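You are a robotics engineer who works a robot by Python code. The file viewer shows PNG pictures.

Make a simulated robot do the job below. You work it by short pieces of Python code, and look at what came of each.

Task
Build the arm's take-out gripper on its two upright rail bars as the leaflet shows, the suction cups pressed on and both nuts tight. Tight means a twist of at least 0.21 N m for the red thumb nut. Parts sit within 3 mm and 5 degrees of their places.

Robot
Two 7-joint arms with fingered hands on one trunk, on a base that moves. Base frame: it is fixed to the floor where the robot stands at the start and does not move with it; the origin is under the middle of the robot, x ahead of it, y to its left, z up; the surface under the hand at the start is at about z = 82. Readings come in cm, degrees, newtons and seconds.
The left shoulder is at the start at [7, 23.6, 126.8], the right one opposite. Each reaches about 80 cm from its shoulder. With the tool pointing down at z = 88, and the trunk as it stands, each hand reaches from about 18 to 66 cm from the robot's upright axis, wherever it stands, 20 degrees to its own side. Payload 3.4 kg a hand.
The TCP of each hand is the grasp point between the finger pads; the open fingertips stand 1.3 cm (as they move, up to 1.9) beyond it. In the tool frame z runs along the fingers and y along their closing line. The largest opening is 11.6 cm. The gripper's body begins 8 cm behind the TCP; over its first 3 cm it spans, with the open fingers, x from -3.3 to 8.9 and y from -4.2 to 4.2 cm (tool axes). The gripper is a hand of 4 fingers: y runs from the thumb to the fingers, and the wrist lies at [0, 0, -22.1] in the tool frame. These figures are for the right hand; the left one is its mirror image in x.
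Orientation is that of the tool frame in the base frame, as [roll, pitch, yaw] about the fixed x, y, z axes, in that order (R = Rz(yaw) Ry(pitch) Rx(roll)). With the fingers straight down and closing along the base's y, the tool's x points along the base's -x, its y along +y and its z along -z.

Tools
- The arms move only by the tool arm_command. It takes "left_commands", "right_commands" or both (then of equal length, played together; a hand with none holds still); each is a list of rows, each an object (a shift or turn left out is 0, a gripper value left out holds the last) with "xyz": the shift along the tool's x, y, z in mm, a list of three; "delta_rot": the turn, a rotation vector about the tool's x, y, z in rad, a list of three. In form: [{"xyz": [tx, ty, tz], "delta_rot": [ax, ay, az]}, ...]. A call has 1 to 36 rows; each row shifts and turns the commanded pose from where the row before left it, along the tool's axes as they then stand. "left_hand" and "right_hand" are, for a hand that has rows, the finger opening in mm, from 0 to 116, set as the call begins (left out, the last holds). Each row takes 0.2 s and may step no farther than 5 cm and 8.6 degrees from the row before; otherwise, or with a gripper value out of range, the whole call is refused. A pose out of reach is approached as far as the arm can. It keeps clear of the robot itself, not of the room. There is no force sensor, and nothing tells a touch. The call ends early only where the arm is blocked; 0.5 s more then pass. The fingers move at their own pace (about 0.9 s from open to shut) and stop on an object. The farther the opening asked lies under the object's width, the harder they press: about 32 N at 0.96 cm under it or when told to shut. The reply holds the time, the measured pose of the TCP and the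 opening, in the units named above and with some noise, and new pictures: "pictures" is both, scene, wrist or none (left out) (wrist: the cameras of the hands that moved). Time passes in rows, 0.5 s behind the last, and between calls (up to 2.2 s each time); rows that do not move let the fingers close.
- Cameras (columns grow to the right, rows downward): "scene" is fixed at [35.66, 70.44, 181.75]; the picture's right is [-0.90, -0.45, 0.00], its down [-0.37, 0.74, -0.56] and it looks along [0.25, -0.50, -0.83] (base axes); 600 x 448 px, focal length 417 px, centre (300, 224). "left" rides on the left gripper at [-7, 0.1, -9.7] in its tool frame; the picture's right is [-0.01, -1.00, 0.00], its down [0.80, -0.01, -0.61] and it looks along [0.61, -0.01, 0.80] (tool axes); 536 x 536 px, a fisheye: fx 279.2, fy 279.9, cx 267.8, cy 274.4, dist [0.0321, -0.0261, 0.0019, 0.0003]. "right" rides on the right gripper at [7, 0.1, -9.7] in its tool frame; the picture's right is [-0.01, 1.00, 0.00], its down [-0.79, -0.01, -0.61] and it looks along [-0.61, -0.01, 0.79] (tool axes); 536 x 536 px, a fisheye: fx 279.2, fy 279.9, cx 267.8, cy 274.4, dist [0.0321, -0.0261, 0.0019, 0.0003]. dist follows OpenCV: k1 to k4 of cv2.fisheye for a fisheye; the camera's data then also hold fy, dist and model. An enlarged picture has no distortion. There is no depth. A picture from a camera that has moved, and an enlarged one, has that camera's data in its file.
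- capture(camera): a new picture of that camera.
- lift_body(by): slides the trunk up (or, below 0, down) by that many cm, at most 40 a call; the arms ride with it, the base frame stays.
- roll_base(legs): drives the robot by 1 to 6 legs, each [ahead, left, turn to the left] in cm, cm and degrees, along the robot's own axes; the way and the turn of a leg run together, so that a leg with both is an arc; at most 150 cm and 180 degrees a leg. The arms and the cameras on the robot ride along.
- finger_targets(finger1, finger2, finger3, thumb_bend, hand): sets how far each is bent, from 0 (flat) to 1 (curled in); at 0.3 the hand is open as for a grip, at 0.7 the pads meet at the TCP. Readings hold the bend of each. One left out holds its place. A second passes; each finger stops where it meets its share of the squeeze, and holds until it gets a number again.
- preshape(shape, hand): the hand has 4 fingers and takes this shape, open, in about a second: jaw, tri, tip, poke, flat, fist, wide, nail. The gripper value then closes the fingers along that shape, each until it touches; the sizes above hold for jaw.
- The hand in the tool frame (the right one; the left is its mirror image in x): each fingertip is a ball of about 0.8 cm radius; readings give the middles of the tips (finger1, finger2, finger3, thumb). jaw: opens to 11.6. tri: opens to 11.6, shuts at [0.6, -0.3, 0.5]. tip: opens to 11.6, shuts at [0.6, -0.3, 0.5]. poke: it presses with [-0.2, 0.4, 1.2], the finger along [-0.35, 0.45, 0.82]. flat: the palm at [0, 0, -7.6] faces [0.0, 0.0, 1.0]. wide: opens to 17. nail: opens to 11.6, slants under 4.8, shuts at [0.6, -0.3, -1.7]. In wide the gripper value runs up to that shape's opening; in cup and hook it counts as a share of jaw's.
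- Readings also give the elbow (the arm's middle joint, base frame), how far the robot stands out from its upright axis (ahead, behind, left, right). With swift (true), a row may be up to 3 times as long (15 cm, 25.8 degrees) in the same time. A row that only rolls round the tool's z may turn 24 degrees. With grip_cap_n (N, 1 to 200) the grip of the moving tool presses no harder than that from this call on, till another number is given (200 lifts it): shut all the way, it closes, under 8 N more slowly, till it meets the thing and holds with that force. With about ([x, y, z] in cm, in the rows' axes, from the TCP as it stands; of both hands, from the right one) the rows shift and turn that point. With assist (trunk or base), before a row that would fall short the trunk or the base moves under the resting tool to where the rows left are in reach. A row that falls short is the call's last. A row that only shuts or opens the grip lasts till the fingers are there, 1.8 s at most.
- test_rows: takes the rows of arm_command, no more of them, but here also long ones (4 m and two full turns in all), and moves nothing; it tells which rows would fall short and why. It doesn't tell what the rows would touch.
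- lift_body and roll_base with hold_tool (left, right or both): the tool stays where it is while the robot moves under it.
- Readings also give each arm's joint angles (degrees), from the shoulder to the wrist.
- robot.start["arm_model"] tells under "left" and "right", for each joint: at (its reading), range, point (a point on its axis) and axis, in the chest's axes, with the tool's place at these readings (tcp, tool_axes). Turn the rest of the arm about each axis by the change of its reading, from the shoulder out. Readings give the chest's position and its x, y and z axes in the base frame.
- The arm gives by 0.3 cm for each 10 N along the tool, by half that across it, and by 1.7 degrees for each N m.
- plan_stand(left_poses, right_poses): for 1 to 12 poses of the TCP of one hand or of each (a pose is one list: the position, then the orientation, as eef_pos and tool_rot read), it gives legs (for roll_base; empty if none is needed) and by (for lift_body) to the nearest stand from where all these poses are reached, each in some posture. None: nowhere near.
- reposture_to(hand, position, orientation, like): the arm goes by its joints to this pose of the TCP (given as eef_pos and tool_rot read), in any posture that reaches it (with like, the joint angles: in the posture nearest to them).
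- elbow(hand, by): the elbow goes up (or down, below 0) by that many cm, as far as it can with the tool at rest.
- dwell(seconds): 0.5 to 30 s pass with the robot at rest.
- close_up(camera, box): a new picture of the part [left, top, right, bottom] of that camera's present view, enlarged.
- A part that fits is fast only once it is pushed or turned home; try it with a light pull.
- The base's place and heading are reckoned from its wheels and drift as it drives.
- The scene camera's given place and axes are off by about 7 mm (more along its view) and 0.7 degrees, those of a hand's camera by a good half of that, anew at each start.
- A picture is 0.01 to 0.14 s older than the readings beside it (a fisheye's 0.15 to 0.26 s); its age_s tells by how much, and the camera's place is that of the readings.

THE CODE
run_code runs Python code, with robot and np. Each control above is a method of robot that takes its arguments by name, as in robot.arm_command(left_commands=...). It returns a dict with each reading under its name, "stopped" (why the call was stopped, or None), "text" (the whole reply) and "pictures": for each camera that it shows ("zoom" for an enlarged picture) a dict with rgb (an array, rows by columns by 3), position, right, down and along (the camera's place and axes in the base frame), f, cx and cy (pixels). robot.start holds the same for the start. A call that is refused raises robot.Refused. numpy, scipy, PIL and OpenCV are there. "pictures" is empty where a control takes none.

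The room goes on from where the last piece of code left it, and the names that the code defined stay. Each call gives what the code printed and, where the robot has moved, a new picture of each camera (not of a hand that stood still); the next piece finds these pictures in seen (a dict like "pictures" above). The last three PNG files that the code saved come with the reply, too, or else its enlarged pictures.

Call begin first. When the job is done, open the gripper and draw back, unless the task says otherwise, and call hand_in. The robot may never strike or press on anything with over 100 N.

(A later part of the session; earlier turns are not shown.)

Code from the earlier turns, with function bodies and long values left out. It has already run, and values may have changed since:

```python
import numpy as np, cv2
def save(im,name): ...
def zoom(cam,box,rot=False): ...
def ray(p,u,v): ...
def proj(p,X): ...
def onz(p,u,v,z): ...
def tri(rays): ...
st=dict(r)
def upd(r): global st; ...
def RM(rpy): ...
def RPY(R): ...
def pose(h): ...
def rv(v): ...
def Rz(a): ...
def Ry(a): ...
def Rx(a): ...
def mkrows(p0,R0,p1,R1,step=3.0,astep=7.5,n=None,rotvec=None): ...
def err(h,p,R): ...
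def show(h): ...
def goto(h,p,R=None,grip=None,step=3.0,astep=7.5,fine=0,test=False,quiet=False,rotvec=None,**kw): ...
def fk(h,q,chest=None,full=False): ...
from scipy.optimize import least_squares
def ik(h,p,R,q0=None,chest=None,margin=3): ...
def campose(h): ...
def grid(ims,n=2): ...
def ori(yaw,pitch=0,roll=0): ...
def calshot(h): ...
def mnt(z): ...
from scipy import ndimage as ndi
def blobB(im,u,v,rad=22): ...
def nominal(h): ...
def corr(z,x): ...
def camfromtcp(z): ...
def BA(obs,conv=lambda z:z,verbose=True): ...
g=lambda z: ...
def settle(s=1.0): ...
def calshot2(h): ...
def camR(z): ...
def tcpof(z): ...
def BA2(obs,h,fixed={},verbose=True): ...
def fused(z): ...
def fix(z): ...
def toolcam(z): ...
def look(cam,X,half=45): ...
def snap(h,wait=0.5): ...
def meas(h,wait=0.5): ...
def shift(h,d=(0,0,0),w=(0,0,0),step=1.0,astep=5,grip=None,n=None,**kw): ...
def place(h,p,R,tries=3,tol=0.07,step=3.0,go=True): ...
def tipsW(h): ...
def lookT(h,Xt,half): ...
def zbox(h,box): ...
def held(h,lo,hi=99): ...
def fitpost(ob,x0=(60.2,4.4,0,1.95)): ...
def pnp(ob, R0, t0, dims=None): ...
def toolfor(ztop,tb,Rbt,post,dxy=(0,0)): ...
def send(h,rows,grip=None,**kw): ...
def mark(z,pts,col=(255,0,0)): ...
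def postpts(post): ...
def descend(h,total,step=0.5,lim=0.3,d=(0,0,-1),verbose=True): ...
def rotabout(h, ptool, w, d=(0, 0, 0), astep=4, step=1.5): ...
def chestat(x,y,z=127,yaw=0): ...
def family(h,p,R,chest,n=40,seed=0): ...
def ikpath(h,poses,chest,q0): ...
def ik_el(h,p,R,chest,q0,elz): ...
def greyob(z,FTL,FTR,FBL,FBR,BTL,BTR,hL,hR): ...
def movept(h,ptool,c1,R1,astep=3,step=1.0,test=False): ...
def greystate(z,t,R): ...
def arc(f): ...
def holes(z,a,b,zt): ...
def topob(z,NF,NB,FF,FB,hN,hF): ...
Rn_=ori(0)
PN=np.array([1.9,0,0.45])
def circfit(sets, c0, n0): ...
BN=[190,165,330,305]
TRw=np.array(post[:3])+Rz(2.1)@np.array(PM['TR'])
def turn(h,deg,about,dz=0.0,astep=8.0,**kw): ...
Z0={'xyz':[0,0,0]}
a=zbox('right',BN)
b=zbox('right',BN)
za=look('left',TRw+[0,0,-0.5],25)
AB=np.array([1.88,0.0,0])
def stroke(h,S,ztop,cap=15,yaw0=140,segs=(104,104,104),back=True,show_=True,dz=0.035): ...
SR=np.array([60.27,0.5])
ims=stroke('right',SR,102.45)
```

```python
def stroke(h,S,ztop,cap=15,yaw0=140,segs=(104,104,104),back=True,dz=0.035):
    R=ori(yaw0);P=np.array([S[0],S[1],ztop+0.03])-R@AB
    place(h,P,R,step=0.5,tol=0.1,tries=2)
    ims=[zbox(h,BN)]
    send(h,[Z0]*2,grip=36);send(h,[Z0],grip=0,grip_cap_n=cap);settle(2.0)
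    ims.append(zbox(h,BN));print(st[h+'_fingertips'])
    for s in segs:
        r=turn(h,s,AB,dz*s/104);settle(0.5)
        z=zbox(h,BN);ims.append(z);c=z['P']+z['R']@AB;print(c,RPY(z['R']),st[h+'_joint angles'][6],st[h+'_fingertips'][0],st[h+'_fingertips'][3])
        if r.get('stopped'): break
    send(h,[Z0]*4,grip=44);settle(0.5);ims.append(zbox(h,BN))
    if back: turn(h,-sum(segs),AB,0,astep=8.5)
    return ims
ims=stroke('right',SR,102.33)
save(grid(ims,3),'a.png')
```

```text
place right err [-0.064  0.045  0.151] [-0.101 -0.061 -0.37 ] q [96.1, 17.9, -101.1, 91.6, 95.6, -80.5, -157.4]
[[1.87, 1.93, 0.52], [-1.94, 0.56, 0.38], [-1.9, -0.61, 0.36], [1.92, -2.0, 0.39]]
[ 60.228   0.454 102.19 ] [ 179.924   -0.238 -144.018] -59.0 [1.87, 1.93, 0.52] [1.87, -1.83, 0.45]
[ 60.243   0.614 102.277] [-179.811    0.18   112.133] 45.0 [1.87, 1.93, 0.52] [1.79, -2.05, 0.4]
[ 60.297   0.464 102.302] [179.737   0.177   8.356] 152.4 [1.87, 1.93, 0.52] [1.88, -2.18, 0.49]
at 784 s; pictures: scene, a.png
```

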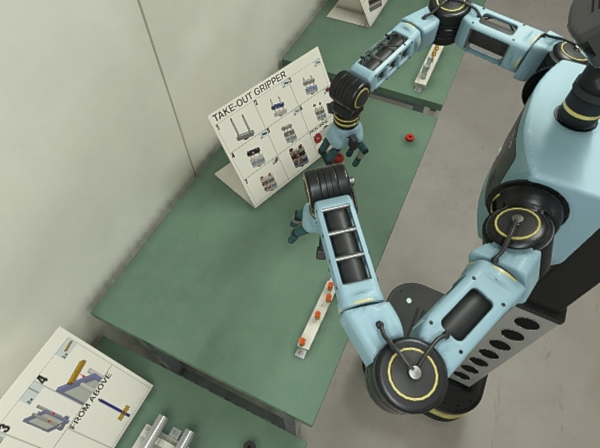

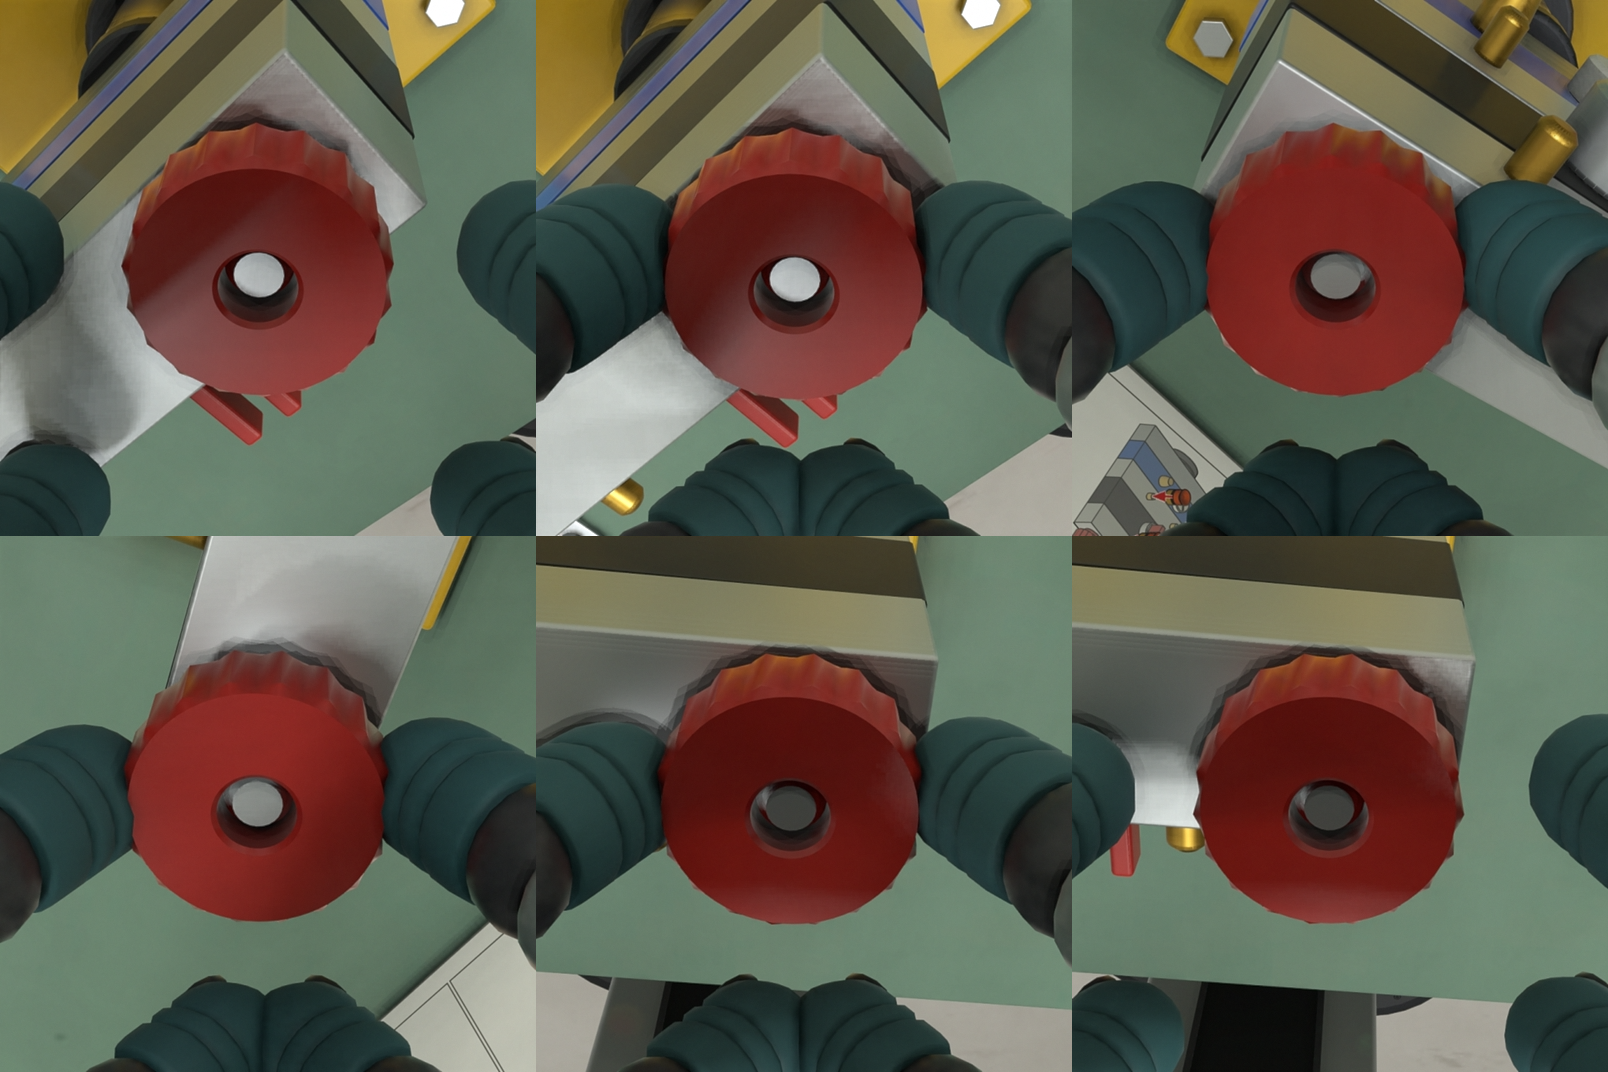

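```python
def redmask(im):
    f=im.astype(float);r,g,b=f[...,0],f[...,1],f[...,2]
    m=(r>1.45*b)&(r>1.28*g)&(r>35)
    m=ndi.binary_opening(m,iterations=1);l,n=ndi.label(m);k=np.bincount(l[l>0]).argmax();return ndi.binary_fill_holes(l==k)
def knurl(z,N=None,zt=0.0,dbg=False):
    tc=toolcam(z);m=redmask(z['rgb']);xs=np.where(m.any(0))[0];x0,x1=xs[0],xs[-1];w=x1-x0
    us=np.arange(int(x0+0.12*w),int(x1-0.12*w));vs=np.array([np.where(m[:,u])[0][0] for u in us])
    X=np.array([onz(tc,u+.5,v,zt+1.02)[:2] for u,v in zip(us,vs)])
    s=least_squares(lambda c:np.linalg.norm(X-c,axis=1)-1.44,[1.9,0],loss='soft_l1',f_scale=0.05);c=s.x
    th=np.arctan2(X[:,1]-c[1],X[:,0]-c[0]);r=np.linalg.norm(X-c,axis=1);r=r-np.polyval(np.polyfit(th,r,3),th)
    if N is None: return [(n,round(float(abs(np.mean(r*np.exp(1j*n*th)))*1000),1)) for n in range(14,25)]
    f=np.mean(r*np.exp(1j*N*th));return np.degrees(np.angle(f))/N,abs(f),c
print(knurl(ims[0]));print(knurl(ims[5]))
for z in ims: print(knurl(z,18),round(RPY(z['R'])[2],1))
```

```text
[(14, 5.7), (15, 9.5), (16, 12.8), (17, 14.4), (18, 13.5), (19, 10.1), (20, 5.1), (21, 0.5), (22, 3.3), (23, 4.1), (24, 2.9)]
[(14, 3.8), (15, 6.9), (16, 8.3), (17, 7.9), (18, 7.4), (19, 8.2), (20, 8.9), (21, 7.7), (22, 5.1), (23, 3.7), (24, 4.2)]
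(np.float64(0.014625083886648384), np.float64(0.013530325735177534), array([ 1.771, -0.041])) -39.6
(np.float64(-0.3250081397253213), np.float64(0.014413864361881946), array([ 1.725, -0.032])) -39.6
(np.float64(0.214283884473497), np.float64(0.017890889663465047), array([1.729, 0.022])) -144.0
(np.float64(-8.9504503345857), np.float64(0.019297882629486087), array([ 1.835, -0.028])) 112.1
(np.float64(8.609303105887138), np.float64(0.0069238130366670435), array([ 1.861, -0.022])) 8.4
(np.float64(8.811880288171972), np.float64(0.007378683624113172), array([ 1.854, -0.013])) 8.3
at 784 s; pictures: none, as the robot has not moved
```

```python
def nutangle(z):
    ph,amp,c=knurl(z,18);yaw=RPY(z['R'])[2]
    return ph,amp,(yaw-ph)%20,yaw
def tight(h,S,ztop,cap,steps,yaw0=140,release=True):
    R=ori(yaw0);P=np.array([S[0],S[1],ztop+0.03])-R@AB
    place(h,P,R,step=0.5,tol=0.1,tries=2)
    z=zbox(h,BN);ims=[z];print('open',np.round(nutangle(z),3));y0=RPY(z['R'])[2]
    send(h,[Z0]*2,grip=36);send(h,[Z0],grip=0,grip_cap_n=cap);settle(2.5)
    z=zbox(h,BN);ims.append(z);print('shut',np.round(nutangle(z),3),st[h+'_fingertips']);tot=0
    for s in steps:
        r=turn(h,s,AB,0,astep=3);tot+=s;settle(0.5)
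        z=zbox(h,BN);ims.append(z);a=nutangle(z)
        print('cmd',tot,'phase in hand %.1f amp %.3f room %.1f'%a[:3],'lag %.2f'%(((a[3]-(y0-tot))+180)%360-180),'q7',st[h+'_joint angles'][6],st[h+'_fingertips'][0],st[h+'_fingertips'][3])
        if r.get('stopped'): break
    if release:
        send(h,[Z0]*4,grip=44);settle(0.5);z=zbox(h,BN);ims.append(z);a=nutangle(z);print('open',np.round(a,3),'lag %.2f'%(((a[3]-(y0-tot))+180)%360-180))
    return ims
za=look('left',TRw+[0,0,-1],20)
ims=tight('right',SR,102.25,15,[6]*6)
save(grid([za,ims[1],ims[3],ims[5],ims[7],ims[8]],3),'a.png')
```

```text
place right err [-0.147  0.059  0.126] [-0.113  0.065  0.06 ] q [96.7, 17.7, -102.1, 91.7, 96.1, -79.6, -156.9]
open [  2.391   0.014  17.549 -40.06 ]
shut [  1.747   0.01   18.13  -40.123] [[1.93, 1.85, 0.44], [-1.93, 0.7, 0.32], [-1.84, -0.26, 0.25], [1.9, -2.12, 0.38]]
cmd 6 phase in hand 2.3 amp 0.010 room 11.9 lag 0.26 q7 -151.6 [1.93, 1.85, 0.44] [1.9, -2.12, 0.38]
cmd 12 phase in hand 3.0 amp 0.007 room 5.0 lag 0.10 q7 -145.7 [1.93, 1.85, 0.44] [1.76, -2.04, 0.43]
cmd 18 phase in hand 3.8 amp 0.008 room 18.2 lag 0.05 q7 -139.9 [1.93, 1.85, 0.44] [1.76, -2.04, 0.43]
cmd 24 phase in hand 2.8 amp 0.012 room 13.2 lag 0.09 q7 -134.3 [1.93, 1.85, 0.44] [1.83, -1.98, 0.27]
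cmd 30 phase in hand 2.1 amp 0.014 room 7.8 lag -0.05 q7 -128.5 [1.93, 1.93, 0.5] [1.97, -1.93, 0.32]
cmd 36 phase in hand 1.6 amp 0.017 room 2.4 lag 0.07 q7 -122.7 [1.93, 1.93, 0.5] [1.97, -1.93, 0.32]
open [ -3.111   0.012   7.213 -75.897] lag 0.16
at 803 s; pictures: scene, right, a.png
```

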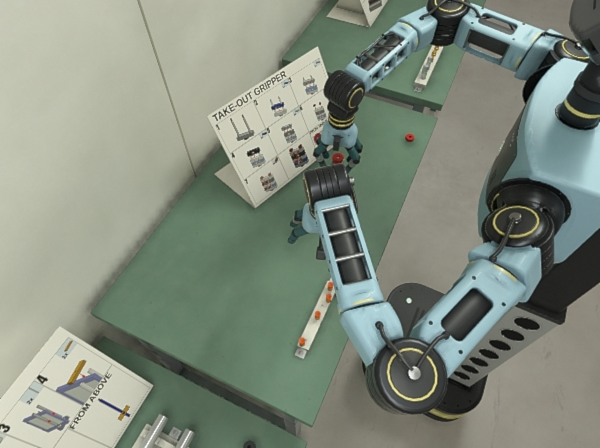

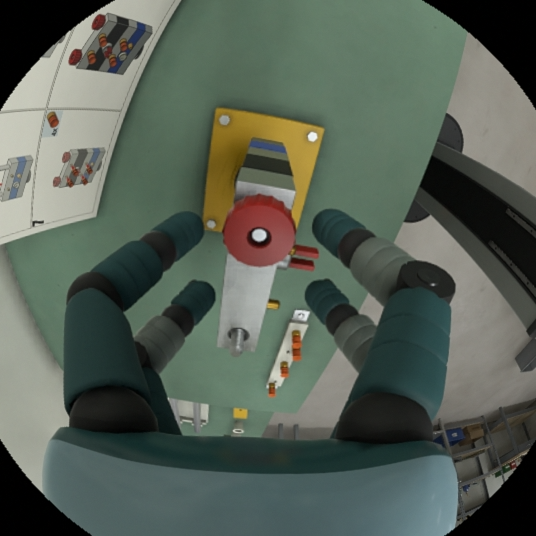

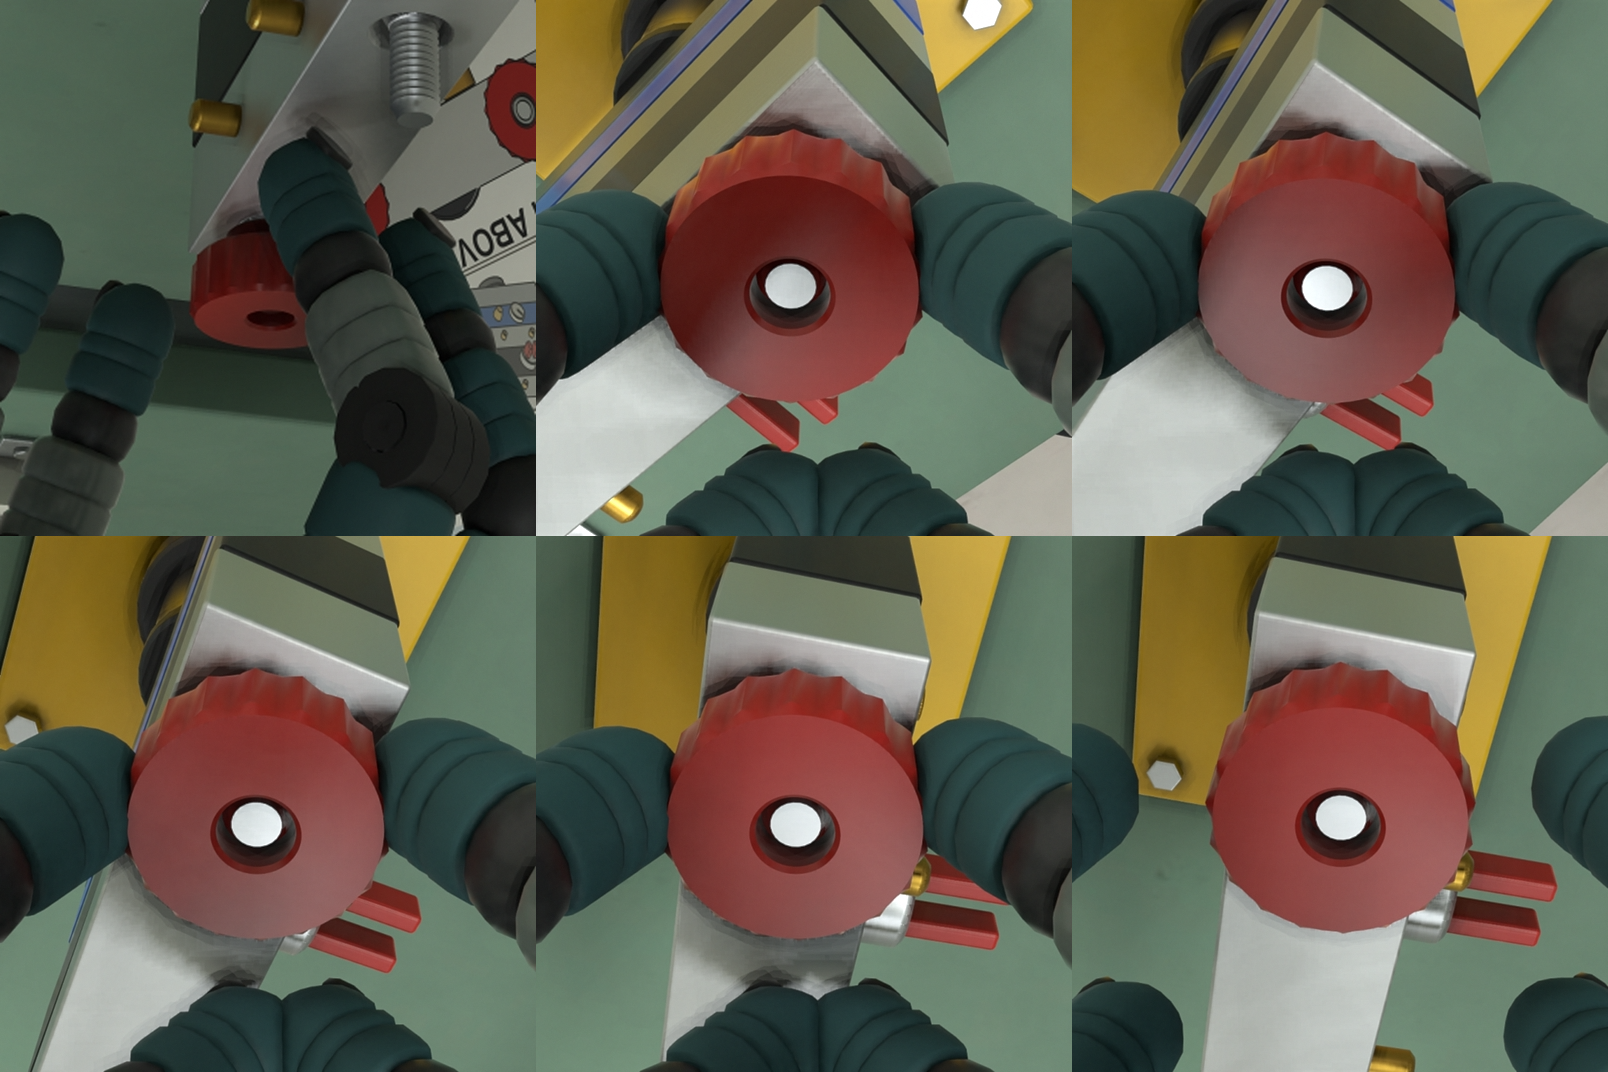

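```python
def knurl(z,N=18,zt=0.0):
    tc=toolcam(z);m=redmask(z['rgb']);xs=np.where(m[150:330].any(0))[0];x0,x1=xs[0],xs[-1];w=x1-x0
    us=np.arange(int(x0+0.15*w),int(x1-0.15*w));vs=np.array([np.where(m[:,u])[0][0] for u in us])
    X=np.array([onz(tc,u+.5,v,zt+1.02)[:2] for u,v in zip(us,vs)])
    s=least_squares(lambda c:np.linalg.norm(X-c,axis=1)-1.44,[1.9,0],loss='soft_l1',f_scale=0.05);c=s.x
    th=np.arctan2(X[:,1]-c[1],X[:,0]-c[0]);r=np.linalg.norm(X-c,axis=1);r=r-np.polyval(np.polyfit(th,r,3),th)
    f=np.mean(r*np.exp(1j*N*th));return np.degrees(np.angle(f))/N,abs(f),c
ims=tight('right',SR,102.25,15,[28]*10,yaw0=104)
save(grid([z['rgb'][100:420,90:430] for z in ims[1:]],4),'a.png')
```

```text
place right err [ 0.04   0.066 -0.009] [0.351 0.192 0.397] q [94.8, 15.7, -101.6, 88.1, 94.7, -80.1, -121.8]
open [  1.362   0.014   2.241 -76.397]
shut [  1.37    0.015   2.245 -76.385] [[1.96, 2.01, 0.53], [-1.96, 0.45, 0.38], [-1.9, -0.66, 0.37], [1.83, -2.09, 0.51]]
cmd 28 phase in hand -0.6 amp 0.016 room 16.3 lag 0.13 q7 -95.7 [1.96, 2.01, 0.53] [1.87, -1.89, 0.42]
cmd 56 phase in hand -0.7 amp 0.016 room 8.4 lag 0.10 q7 -69.4 [1.96, 2.04, 0.5] [1.87, -1.89, 0.42]
cmd 84 phase in hand -0.2 amp 0.015 room 19.8 lag -0.02 q7 -42.5 [1.85, 2.0, 0.55] [1.87, -1.89, 0.42]
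cmd 112 phase in hand -1.4 amp 0.017 room 13.1 lag 0.11 q7 -15.4 [1.8, 2.01, 0.4] [1.75, -1.81, 0.54]
cmd 140 phase in hand -3.6 amp 0.019 room 7.4 lag 0.17 q7 12.9 [1.8, 2.01, 0.4] [1.83, -2.0, 0.51]
cmd 168 phase in hand -9.7 amp 0.019 room 5.7 lag 0.46 q7 41.2 [1.96, 1.8, 0.41] [1.77, -2.09, 0.45]
cmd 196 phase in hand 8.9 amp 0.019 room 18.9 lag 0.14 q7 71.1 [1.96, 1.8, 0.41] [1.83, -2.01, 0.44]
cmd 224 phase in hand 6.7 amp 0.013 room 13.2 lag 0.28 q7 100.8 [1.96, 1.8, 0.41] [1.8, -2.13, 0.53]
cmd 252 phase in hand 9.2 amp 0.013 room 2.6 lag 0.20 q7 130.3 [1.96, 1.8, 0.41] [1.88, -2.05, 0.49]
cmd 280 phase in hand 4.4 amp 0.009 room 19.4 lag 0.16 q7 159.4 [1.96, 1.8, 0.41] [1.79, -2.04, 0.46]
open [ 7.962  0.012 15.759  3.72 ] lag 0.12
at 843 s; pictures: scene, right, a.png
```

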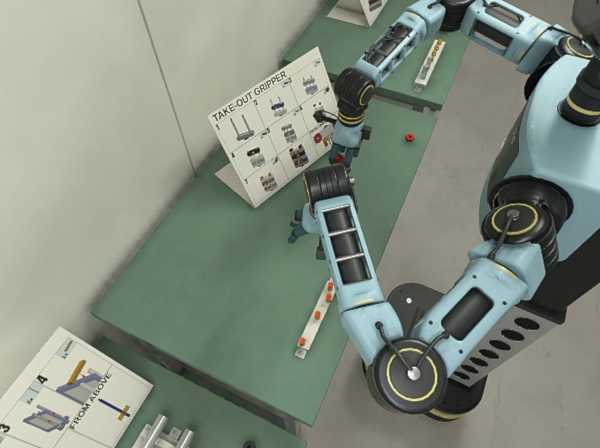

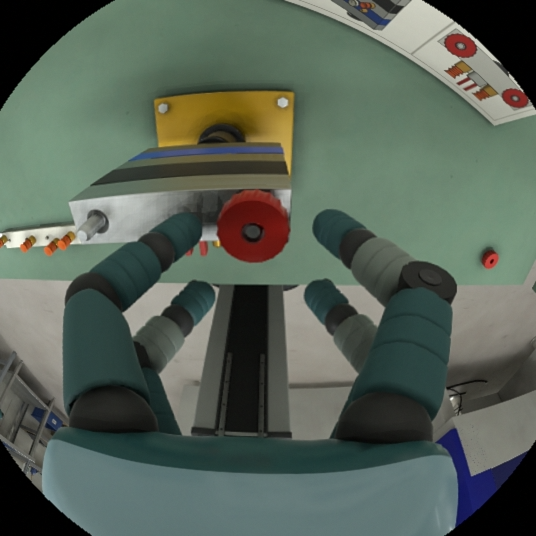

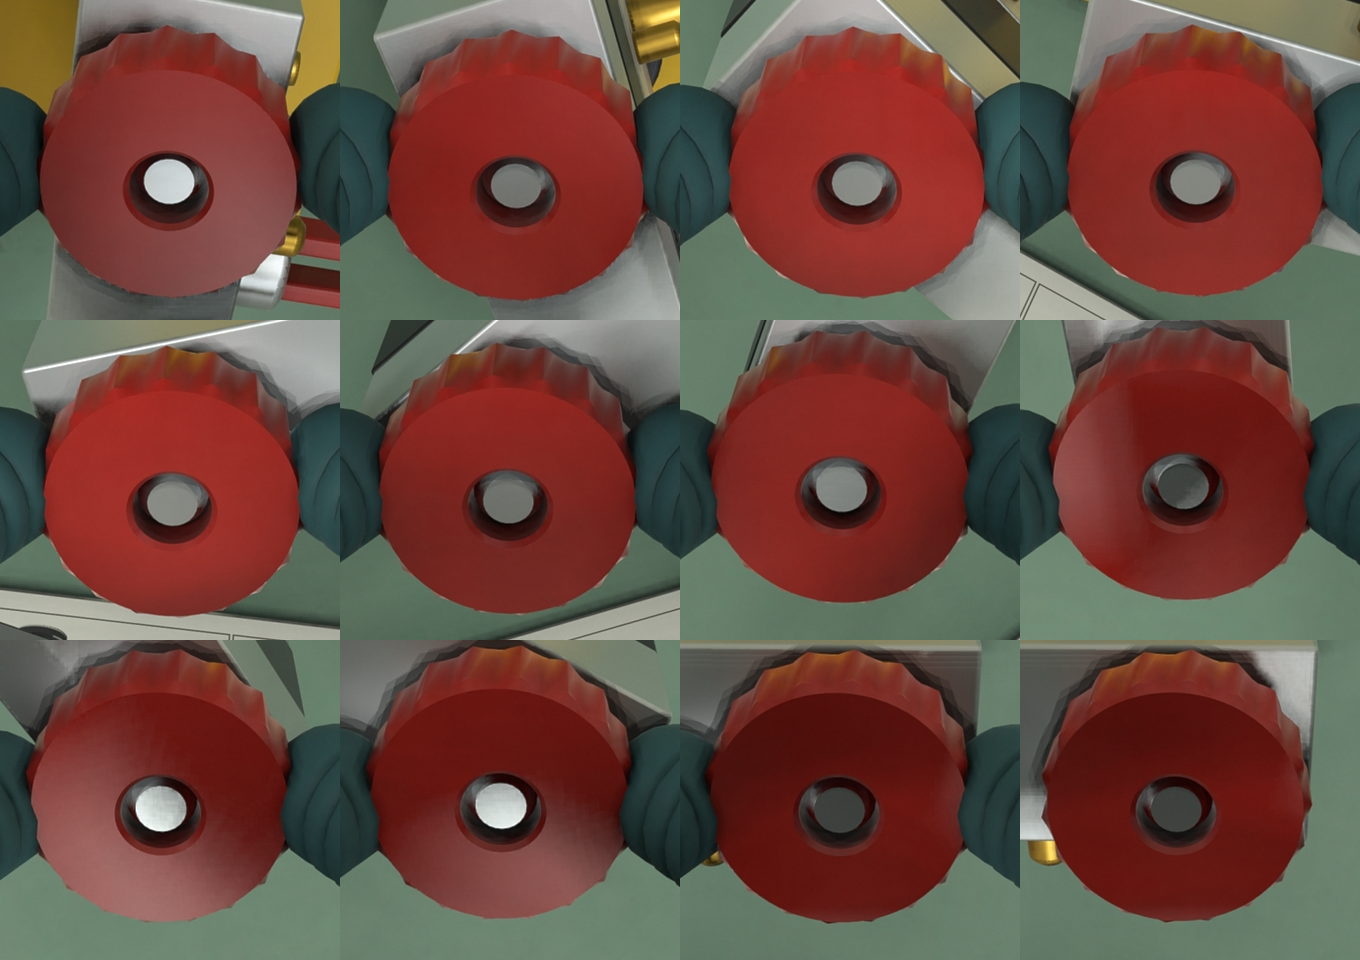

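```python
turn('right',-316,AB,0,astep=8.5);settle(0.5)
za=look('left',TRw+[0,0,-1],20)
ims=tight('right',SR,102.17,15,[28]*6,yaw0=140,release=False)
save(grid([za['rgb'][100:420,90:430]]+[z['rgb'][100:420,90:430] for z in ims[1:]],4),'a.png')
```

```text
place right err [-0.013  0.07  -0.013] [-0.094 -0.049  0.078] q [91.9, 18.2, -99.6, 91.6, 91.5, -80.9, -156.5]
open [  4.702   0.011  15.22  -40.078]
shut [  4.732   0.009  15.239 -40.028] [[1.89, 1.86, 0.39], [-1.87, 0.54, 0.48], [-1.82, -0.49, 0.32], [1.91, -2.23, 0.38]]
cmd 28 phase in hand 5.8 amp 0.010 room 6.0 lag -0.12 q7 -129.4 [1.92, 1.86, 0.48] [1.79, -2.08, 0.41]
cmd 56 phase in hand 5.3 amp 0.015 room 18.4 lag -0.16 q7 -103.5 [1.92, 1.86, 0.48] [1.79, -2.08, 0.41]
cmd 84 phase in hand 7.2 amp 0.016 room 8.6 lag -0.11 q7 -77.2 [1.92, 1.86, 0.48] [1.93, -2.16, 0.36]
cmd 112 phase in hand 5.9 amp 0.016 room 2.1 lag 0.02 q7 -50.6 [1.87, 1.96, 0.41] [1.83, -2.12, 0.41]
cmd 140 phase in hand 7.5 amp 0.014 room 12.3 lag -0.16 q7 -22.7 [1.87, 1.96, 0.41] [1.99, -2.06, 0.4]
cmd 168 phase in hand 6.1 amp 0.016 room 6.0 lag 0.20 q7 4.6 [1.87, 1.96, 0.41] [1.87, -2.06, 0.42]
at 878 s; pictures: scene, right, a.png
```

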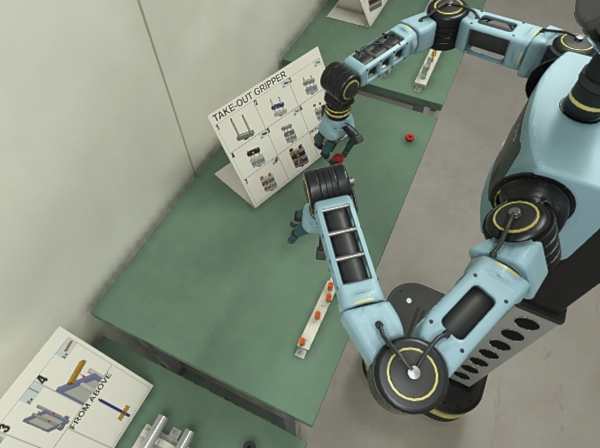

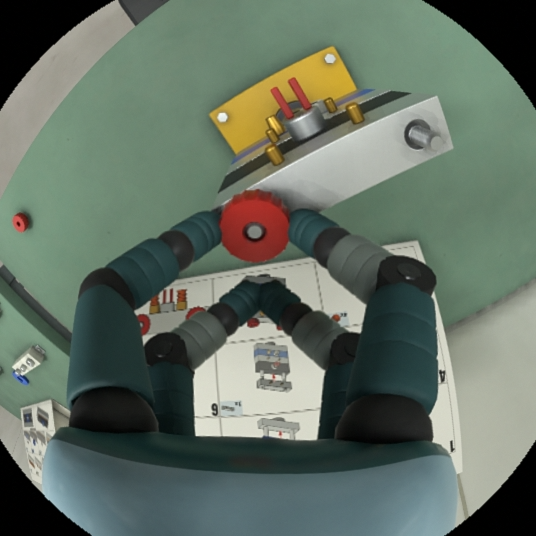

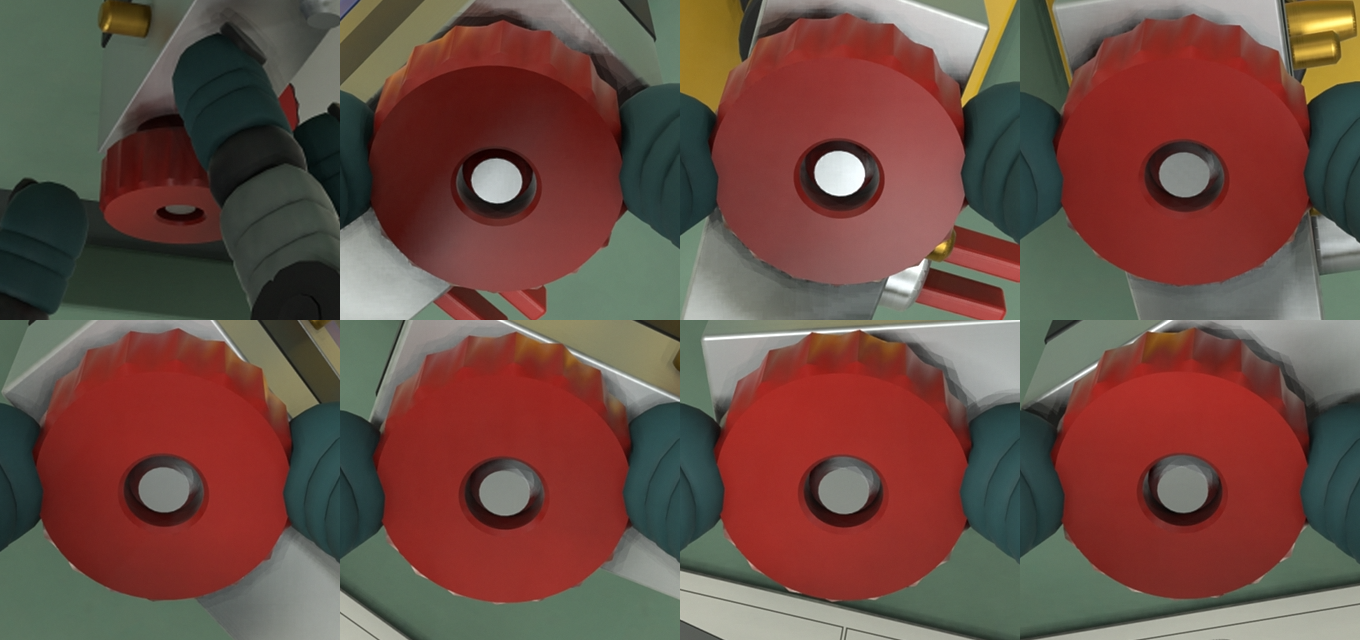

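```python
def more(h,steps,release=True,astep=3):
    z=zbox(h,BN);y0=RPY(z['R'])[2];tot=0;ims=[z];print('start',np.round(nutangle(z),2))
    for s in steps:
        r=turn(h,s,AB,0,astep=astep);tot+=s;settle(0.5)
        z=zbox(h,BN);ims.append(z);a=nutangle(z)
        print('cmd',tot,'phase in hand %.1f amp %.3f room %.1f'%a[:3],'lag %.2f'%(((a[3]-(y0-tot))+180)%360-180),'q7',st[h+'_joint angles'][6],st[h+'_fingertips'][0],st[h+'_fingertips'][3])
        if r.get('stopped'): break
    if release:
        send(h,[Z0]*4,grip=44);settle(0.5);z=zbox(h,BN);ims.append(z);a=nutangle(z);print('open',np.round(a,3),'lag %.2f'%(((a[3]-(y0-tot))+180)%360-180))
    return ims
ims=more('right',[28]*5)
save(grid([z['rgb'][80:420,90:430] for z in ims],4),'a.png')
```

```text
start [  6.24   0.02   5.88 152.12]
cmd 28 phase in hand 6.9 amp 0.018 room 16.8 lag -0.42 q7 33.7 [1.87, 1.96, 0.41] [1.98, -2.04, 0.34]
cmd 56 phase in hand 3.2 amp 0.016 room 12.7 lag -0.23 q7 62.6 [1.87, 1.96, 0.41] [1.82, -2.08, 0.38]
cmd 84 phase in hand -9.5 amp 0.016 room 17.4 lag -0.19 q7 92.9 [1.87, 1.96, 0.41] [1.92, -2.08, 0.4]
cmd 112 phase in hand 1.6 amp 0.011 room 18.5 lag -0.07 q7 122.0 [1.87, 1.96, 0.41] [1.9, -2.09, 0.41]
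cmd 140 phase in hand -4.0 amp 0.009 room 16.2 lag 0.09 q7 150.9 [1.87, 1.96, 0.41] [1.9, -2.09, 0.41]
open [-5.443  0.008 17.381 11.937] lag -0.19
at 896 s; pictures: scene, right, a.png
```

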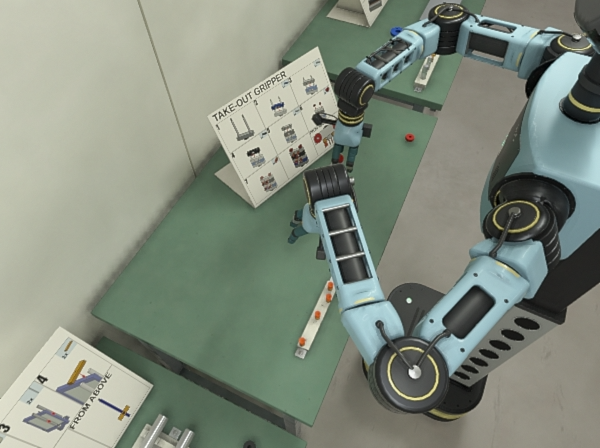

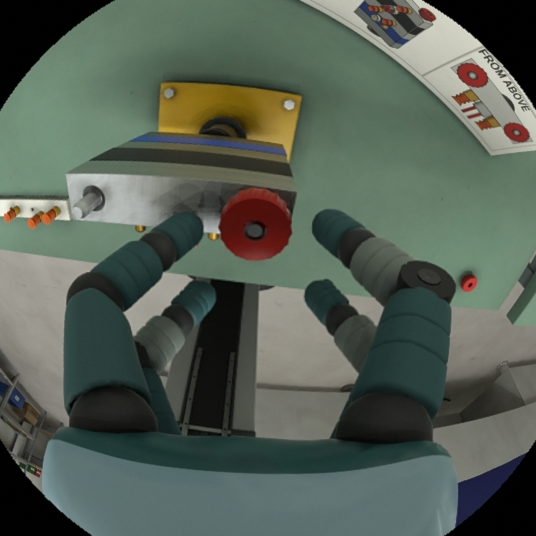

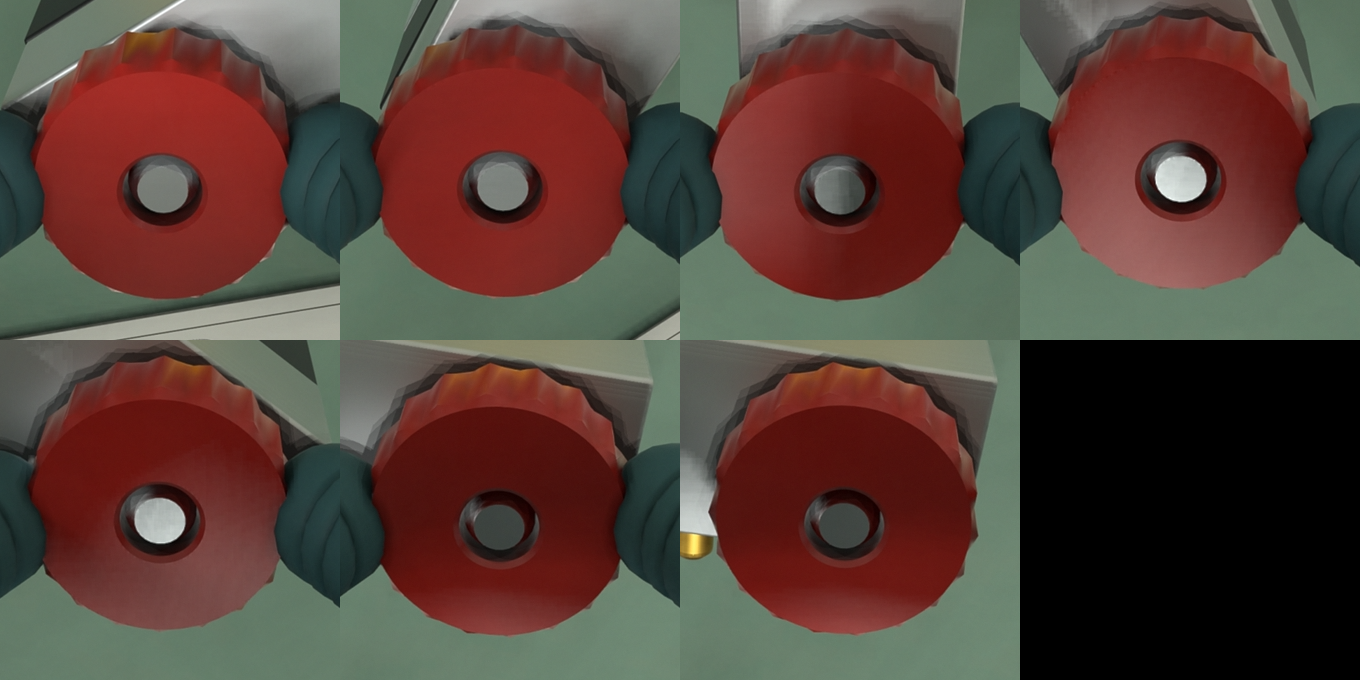

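```python
turn('right',-250,AB,0,astep=8.5);settle(0.5)
ims=tight('right',SR,102.08,40,[5]*10,yaw0=80)
save(grid([z['rgb'][80:420,90:430] for z in ims[1:]],4),'a.png')
```

```text
place right err [0.071 0.056 0.032] [ 0.069 -0.039  0.06 ] q [87.1, 15.8, -94.0, 85.7, 87.4, -85.0, -99.6]
open [   4.686    0.016   15.254 -100.06 ]
shut [  4.806   0.016  15.208 -99.986] [[1.89, 1.83, 0.46], [-1.87, 0.51, 0.44], [-1.88, -0.39, 0.44], [1.78, -1.83, 0.44]]
cmd 5 phase in hand 0.6 amp 0.016 room 14.7 lag 0.37 q7 -95.5 [1.83, 1.94, 0.58] [1.78, -1.83, 0.44]
cmd 10 phase in hand -0.6 amp 0.016 room 11.1 lag 0.57 q7 -91.2 [1.9, 1.92, 0.48] [1.81, -1.85, 0.41]
cmd 15 phase in hand -0.5 amp 0.016 room 6.2 lag 0.73 q7 -86.4 [1.9, 1.92, 0.48] [1.81, -1.85, 0.41]
cmd 20 phase in hand -1.0 amp 0.016 room 1.5 lag 0.56 q7 -82.1 [1.88, 1.95, 0.42] [1.77, -1.78, 0.36]
cmd 25 phase in hand -1.7 amp 0.016 room 17.4 lag 0.75 q7 -77.2 [1.86, 1.94, 0.45] [1.89, -1.89, 0.43]
cmd 30 phase in hand -1.3 amp 0.016 room 12.0 lag 0.80 q7 -72.3 [1.91, 2.0, 0.46] [1.89, -1.89, 0.43]
cmd 35 phase in hand -1.7 amp 0.016 room 7.4 lag 0.80 q7 -67.9 [1.91, 2.0, 0.46] [1.89, -1.89, 0.43]
cmd 40 phase in hand -2.3 amp 0.016 room 3.0 lag 0.79 q7 -63.1 [1.89, 1.85, 0.44] [1.89, -1.89, 0.43]
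cmd 45 phase in hand -2.6 amp 0.016 room 18.4 lag 0.91 q7 -58.7 [1.92, 2.0, 0.4] [1.89, -1.89, 0.43]
cmd 50 phase in hand -2.8 amp 0.016 room 13.4 lag 0.73 q7 -53.4 [1.92, 2.0, 0.4] [1.89, -1.89, 0.43]
open [  -3.954    0.017   14.058 -149.896] lag 0.16
at 929 s; pictures: scene, right, a.png
```

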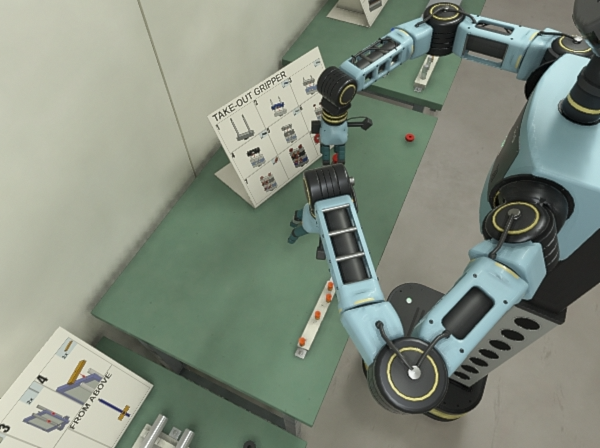

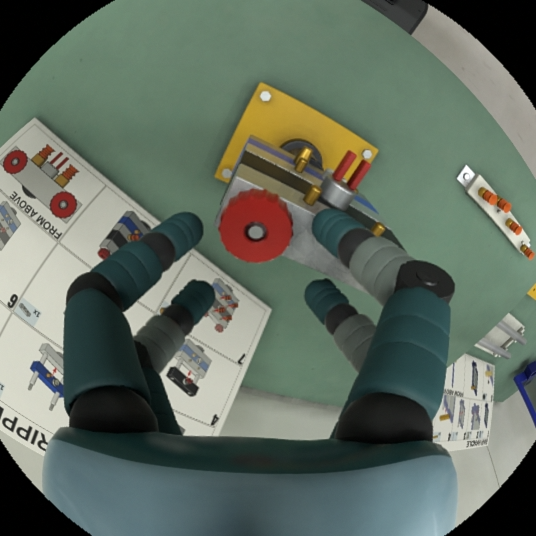

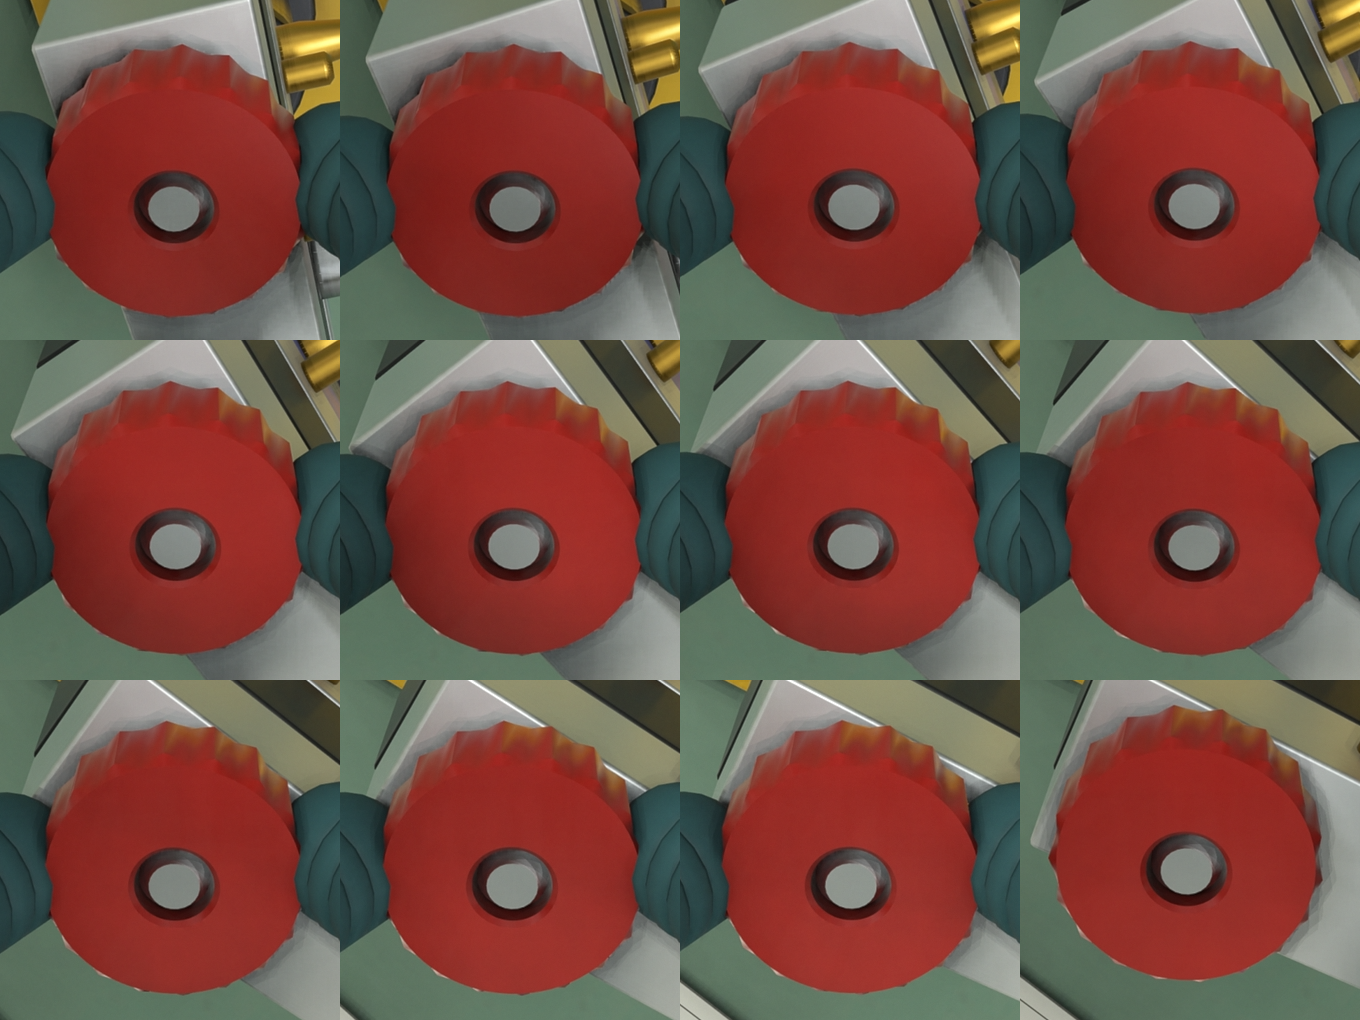

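```python
shift('right',[0,0,5],step=0.7)
goto('right',[54,-20,104],ori(0))
goto('right',[51,-33.5,90],ori(0));settle()
n1=look('right',[48.9,-34,83.6],50)
save(n1['rgb'],'a.png')
```

```text
goto right err [ 0.15 -0.04 -0.28] [ 0.   0.  -0.3] q [86.5, 64.5, -88.0, 121.7, 88.0, -89.7, -32.9] w 4.39
goto right err [ 0.23  0.22 -0.03] [ 0.1 -0.1  0.1] q [68.8, 82.2, -95.2, 114.4, 75.7, -67.5, -54.5] w 4.39
at 937 s; pictures: scene, right, a.png
```

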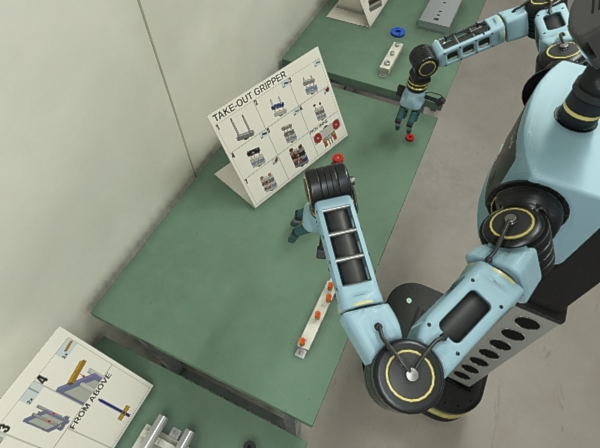

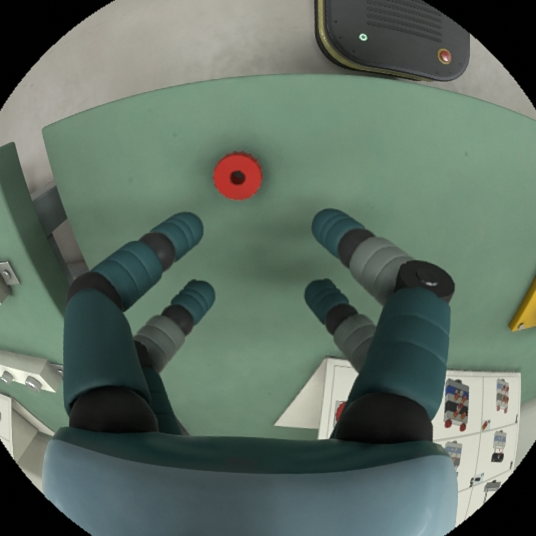

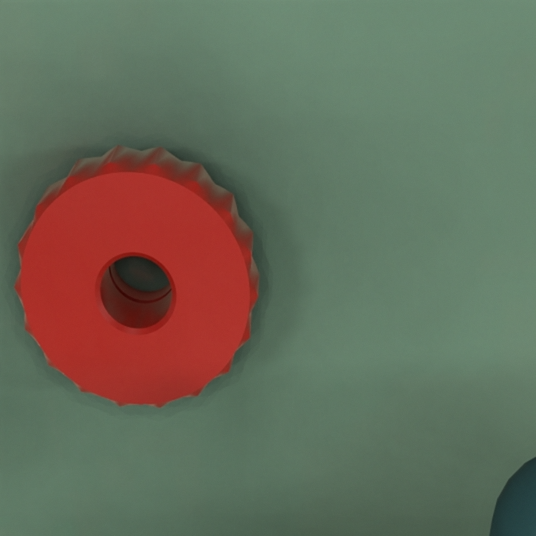

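```python
Nc=onz(n1,136,293,83.67);print(Nc)
Pg=np.array([Nc[0],Nc[1],83.2])-Rn_@PN
place('right',Pg+[0,0,1.8],Rn_,tol=0.15,tries=1)
place('right',Pg,Rn_,step=0.7,tol=0.08)
a=zbox('right',BN)
save(mark(toolcam(a),[[1.9,0,-0.02]],(0,255,0)),'a.png')
```

```text
[ 48.597 -35.042  83.67 ]
place right err [-0.043 -0.017 -0.061] [ 0.011 -0.103  0.199] q [63.9, 79.4, -97.5, 108.2, 73.5, -60.4, -56.1]
place right err [ 0.013 -0.114  0.064] [-0.457  0.236 -0.247] q [61.7, 77.6, -98.1, 105.7, 72.7, -57.3, -56.6]
at 945 s; pictures: scene, right, a.png
```

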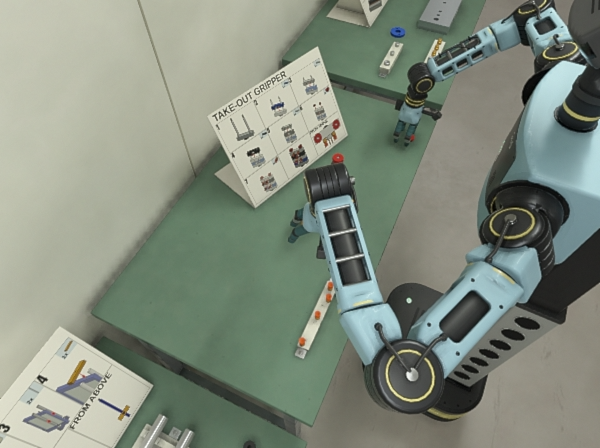

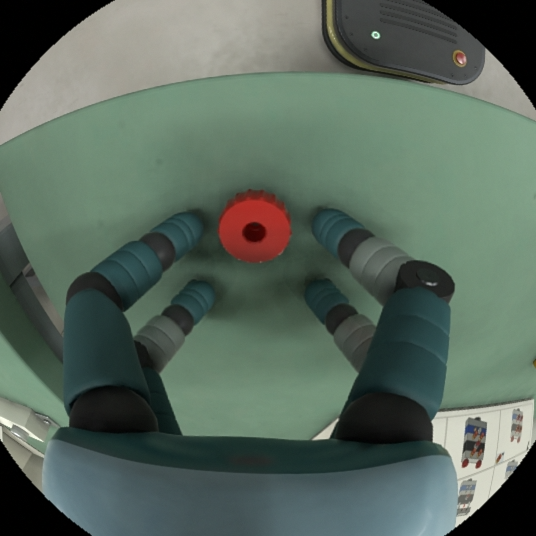

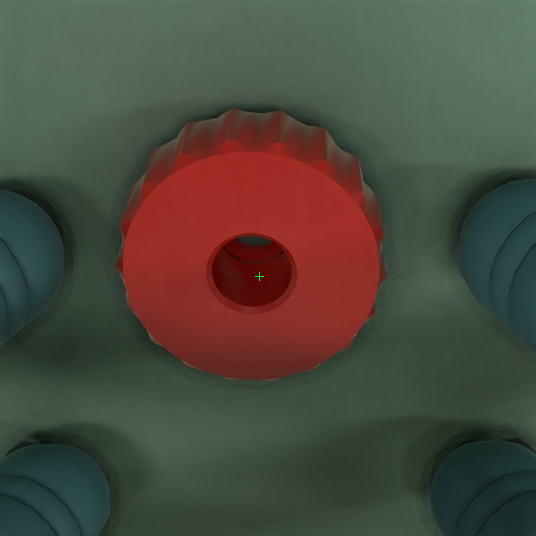

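```python
send('right',[Z0]*2,grip=36)
send('right',[Z0],grip=0,grip_cap_n=15);settle(2.5);print(st['right_fingertips'],st['right_grip_width'])
shift('right',[0,0,0.7],step=0.3);settle(2)
c=zbox('right',BN);print(st['right_fingertips'],st['right_grip_width']);held('right',1.2)
goto('left',[50,31,109],ori(108,-14))
shift('right',[0,0,4],step=1);held('right',1.2)
goto('right',[54,-14,107],ori(50),step=1.5,astep=5);held('right',1.2)
SL=np.array([59.97,8.45,102.05]);tn=np.array([1.9,-0.05,0.0])
R1=ori(100);P1=SL+[0,0,1.6+0.6]-R1@tn
goto('right',P1+[0,0,3],R1,step=1.5,astep=5);held('right',1.2)
place('right',P1,R1,step=1,tol=0.08)
a=zbox('right',BN);b=zbox('right',[160,130,360,330]);za=look('left',SL+[0,0,0.5],30)
save(grid([c,a,mark(b,[SL]),za],2),'a.png')
```

```text
[[1.83, 2.01, 0.44], [-1.92, 0.45, 0.53], [-1.91, -0.51, 0.4], [1.93, -2.02, 0.29]] 1.68
[[1.83, 2.01, 0.44], [-1.92, 0.45, 0.53], [-1.91, -0.51, 0.4], [1.93, -2.02, 0.29]] 1.68
goto left err [ 0.14 -0.17 -0.01] [ 0.03  -0.092 -0.076] q [56.6, 88.6, -49.5, 129.5, -78.7, 84.0, 58.6] w 11.47
goto right err [-0.15 -0.04  0.21] [ 0.23  -0.193 -0.1  ] q [90.1, 52.4, -85.6, 118.9, 92.2, -94.1, -73.3] w 1.68
goto right err [ 0.131  0.042 -0.04 ] [-0.249  0.261  0.001] q [90.9, 1.1, -86.0, 74.4, 89.5, -93.6, -116.5] w 1.68
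place right err [0.046 0.117 0.006] [-0.183 -0.121  0.086] q [89.9, 1.2, -90.5, 74.1, 90.1, -89.3, -116.8]
at 970 s; pictures: scene, right, left, a.png
```

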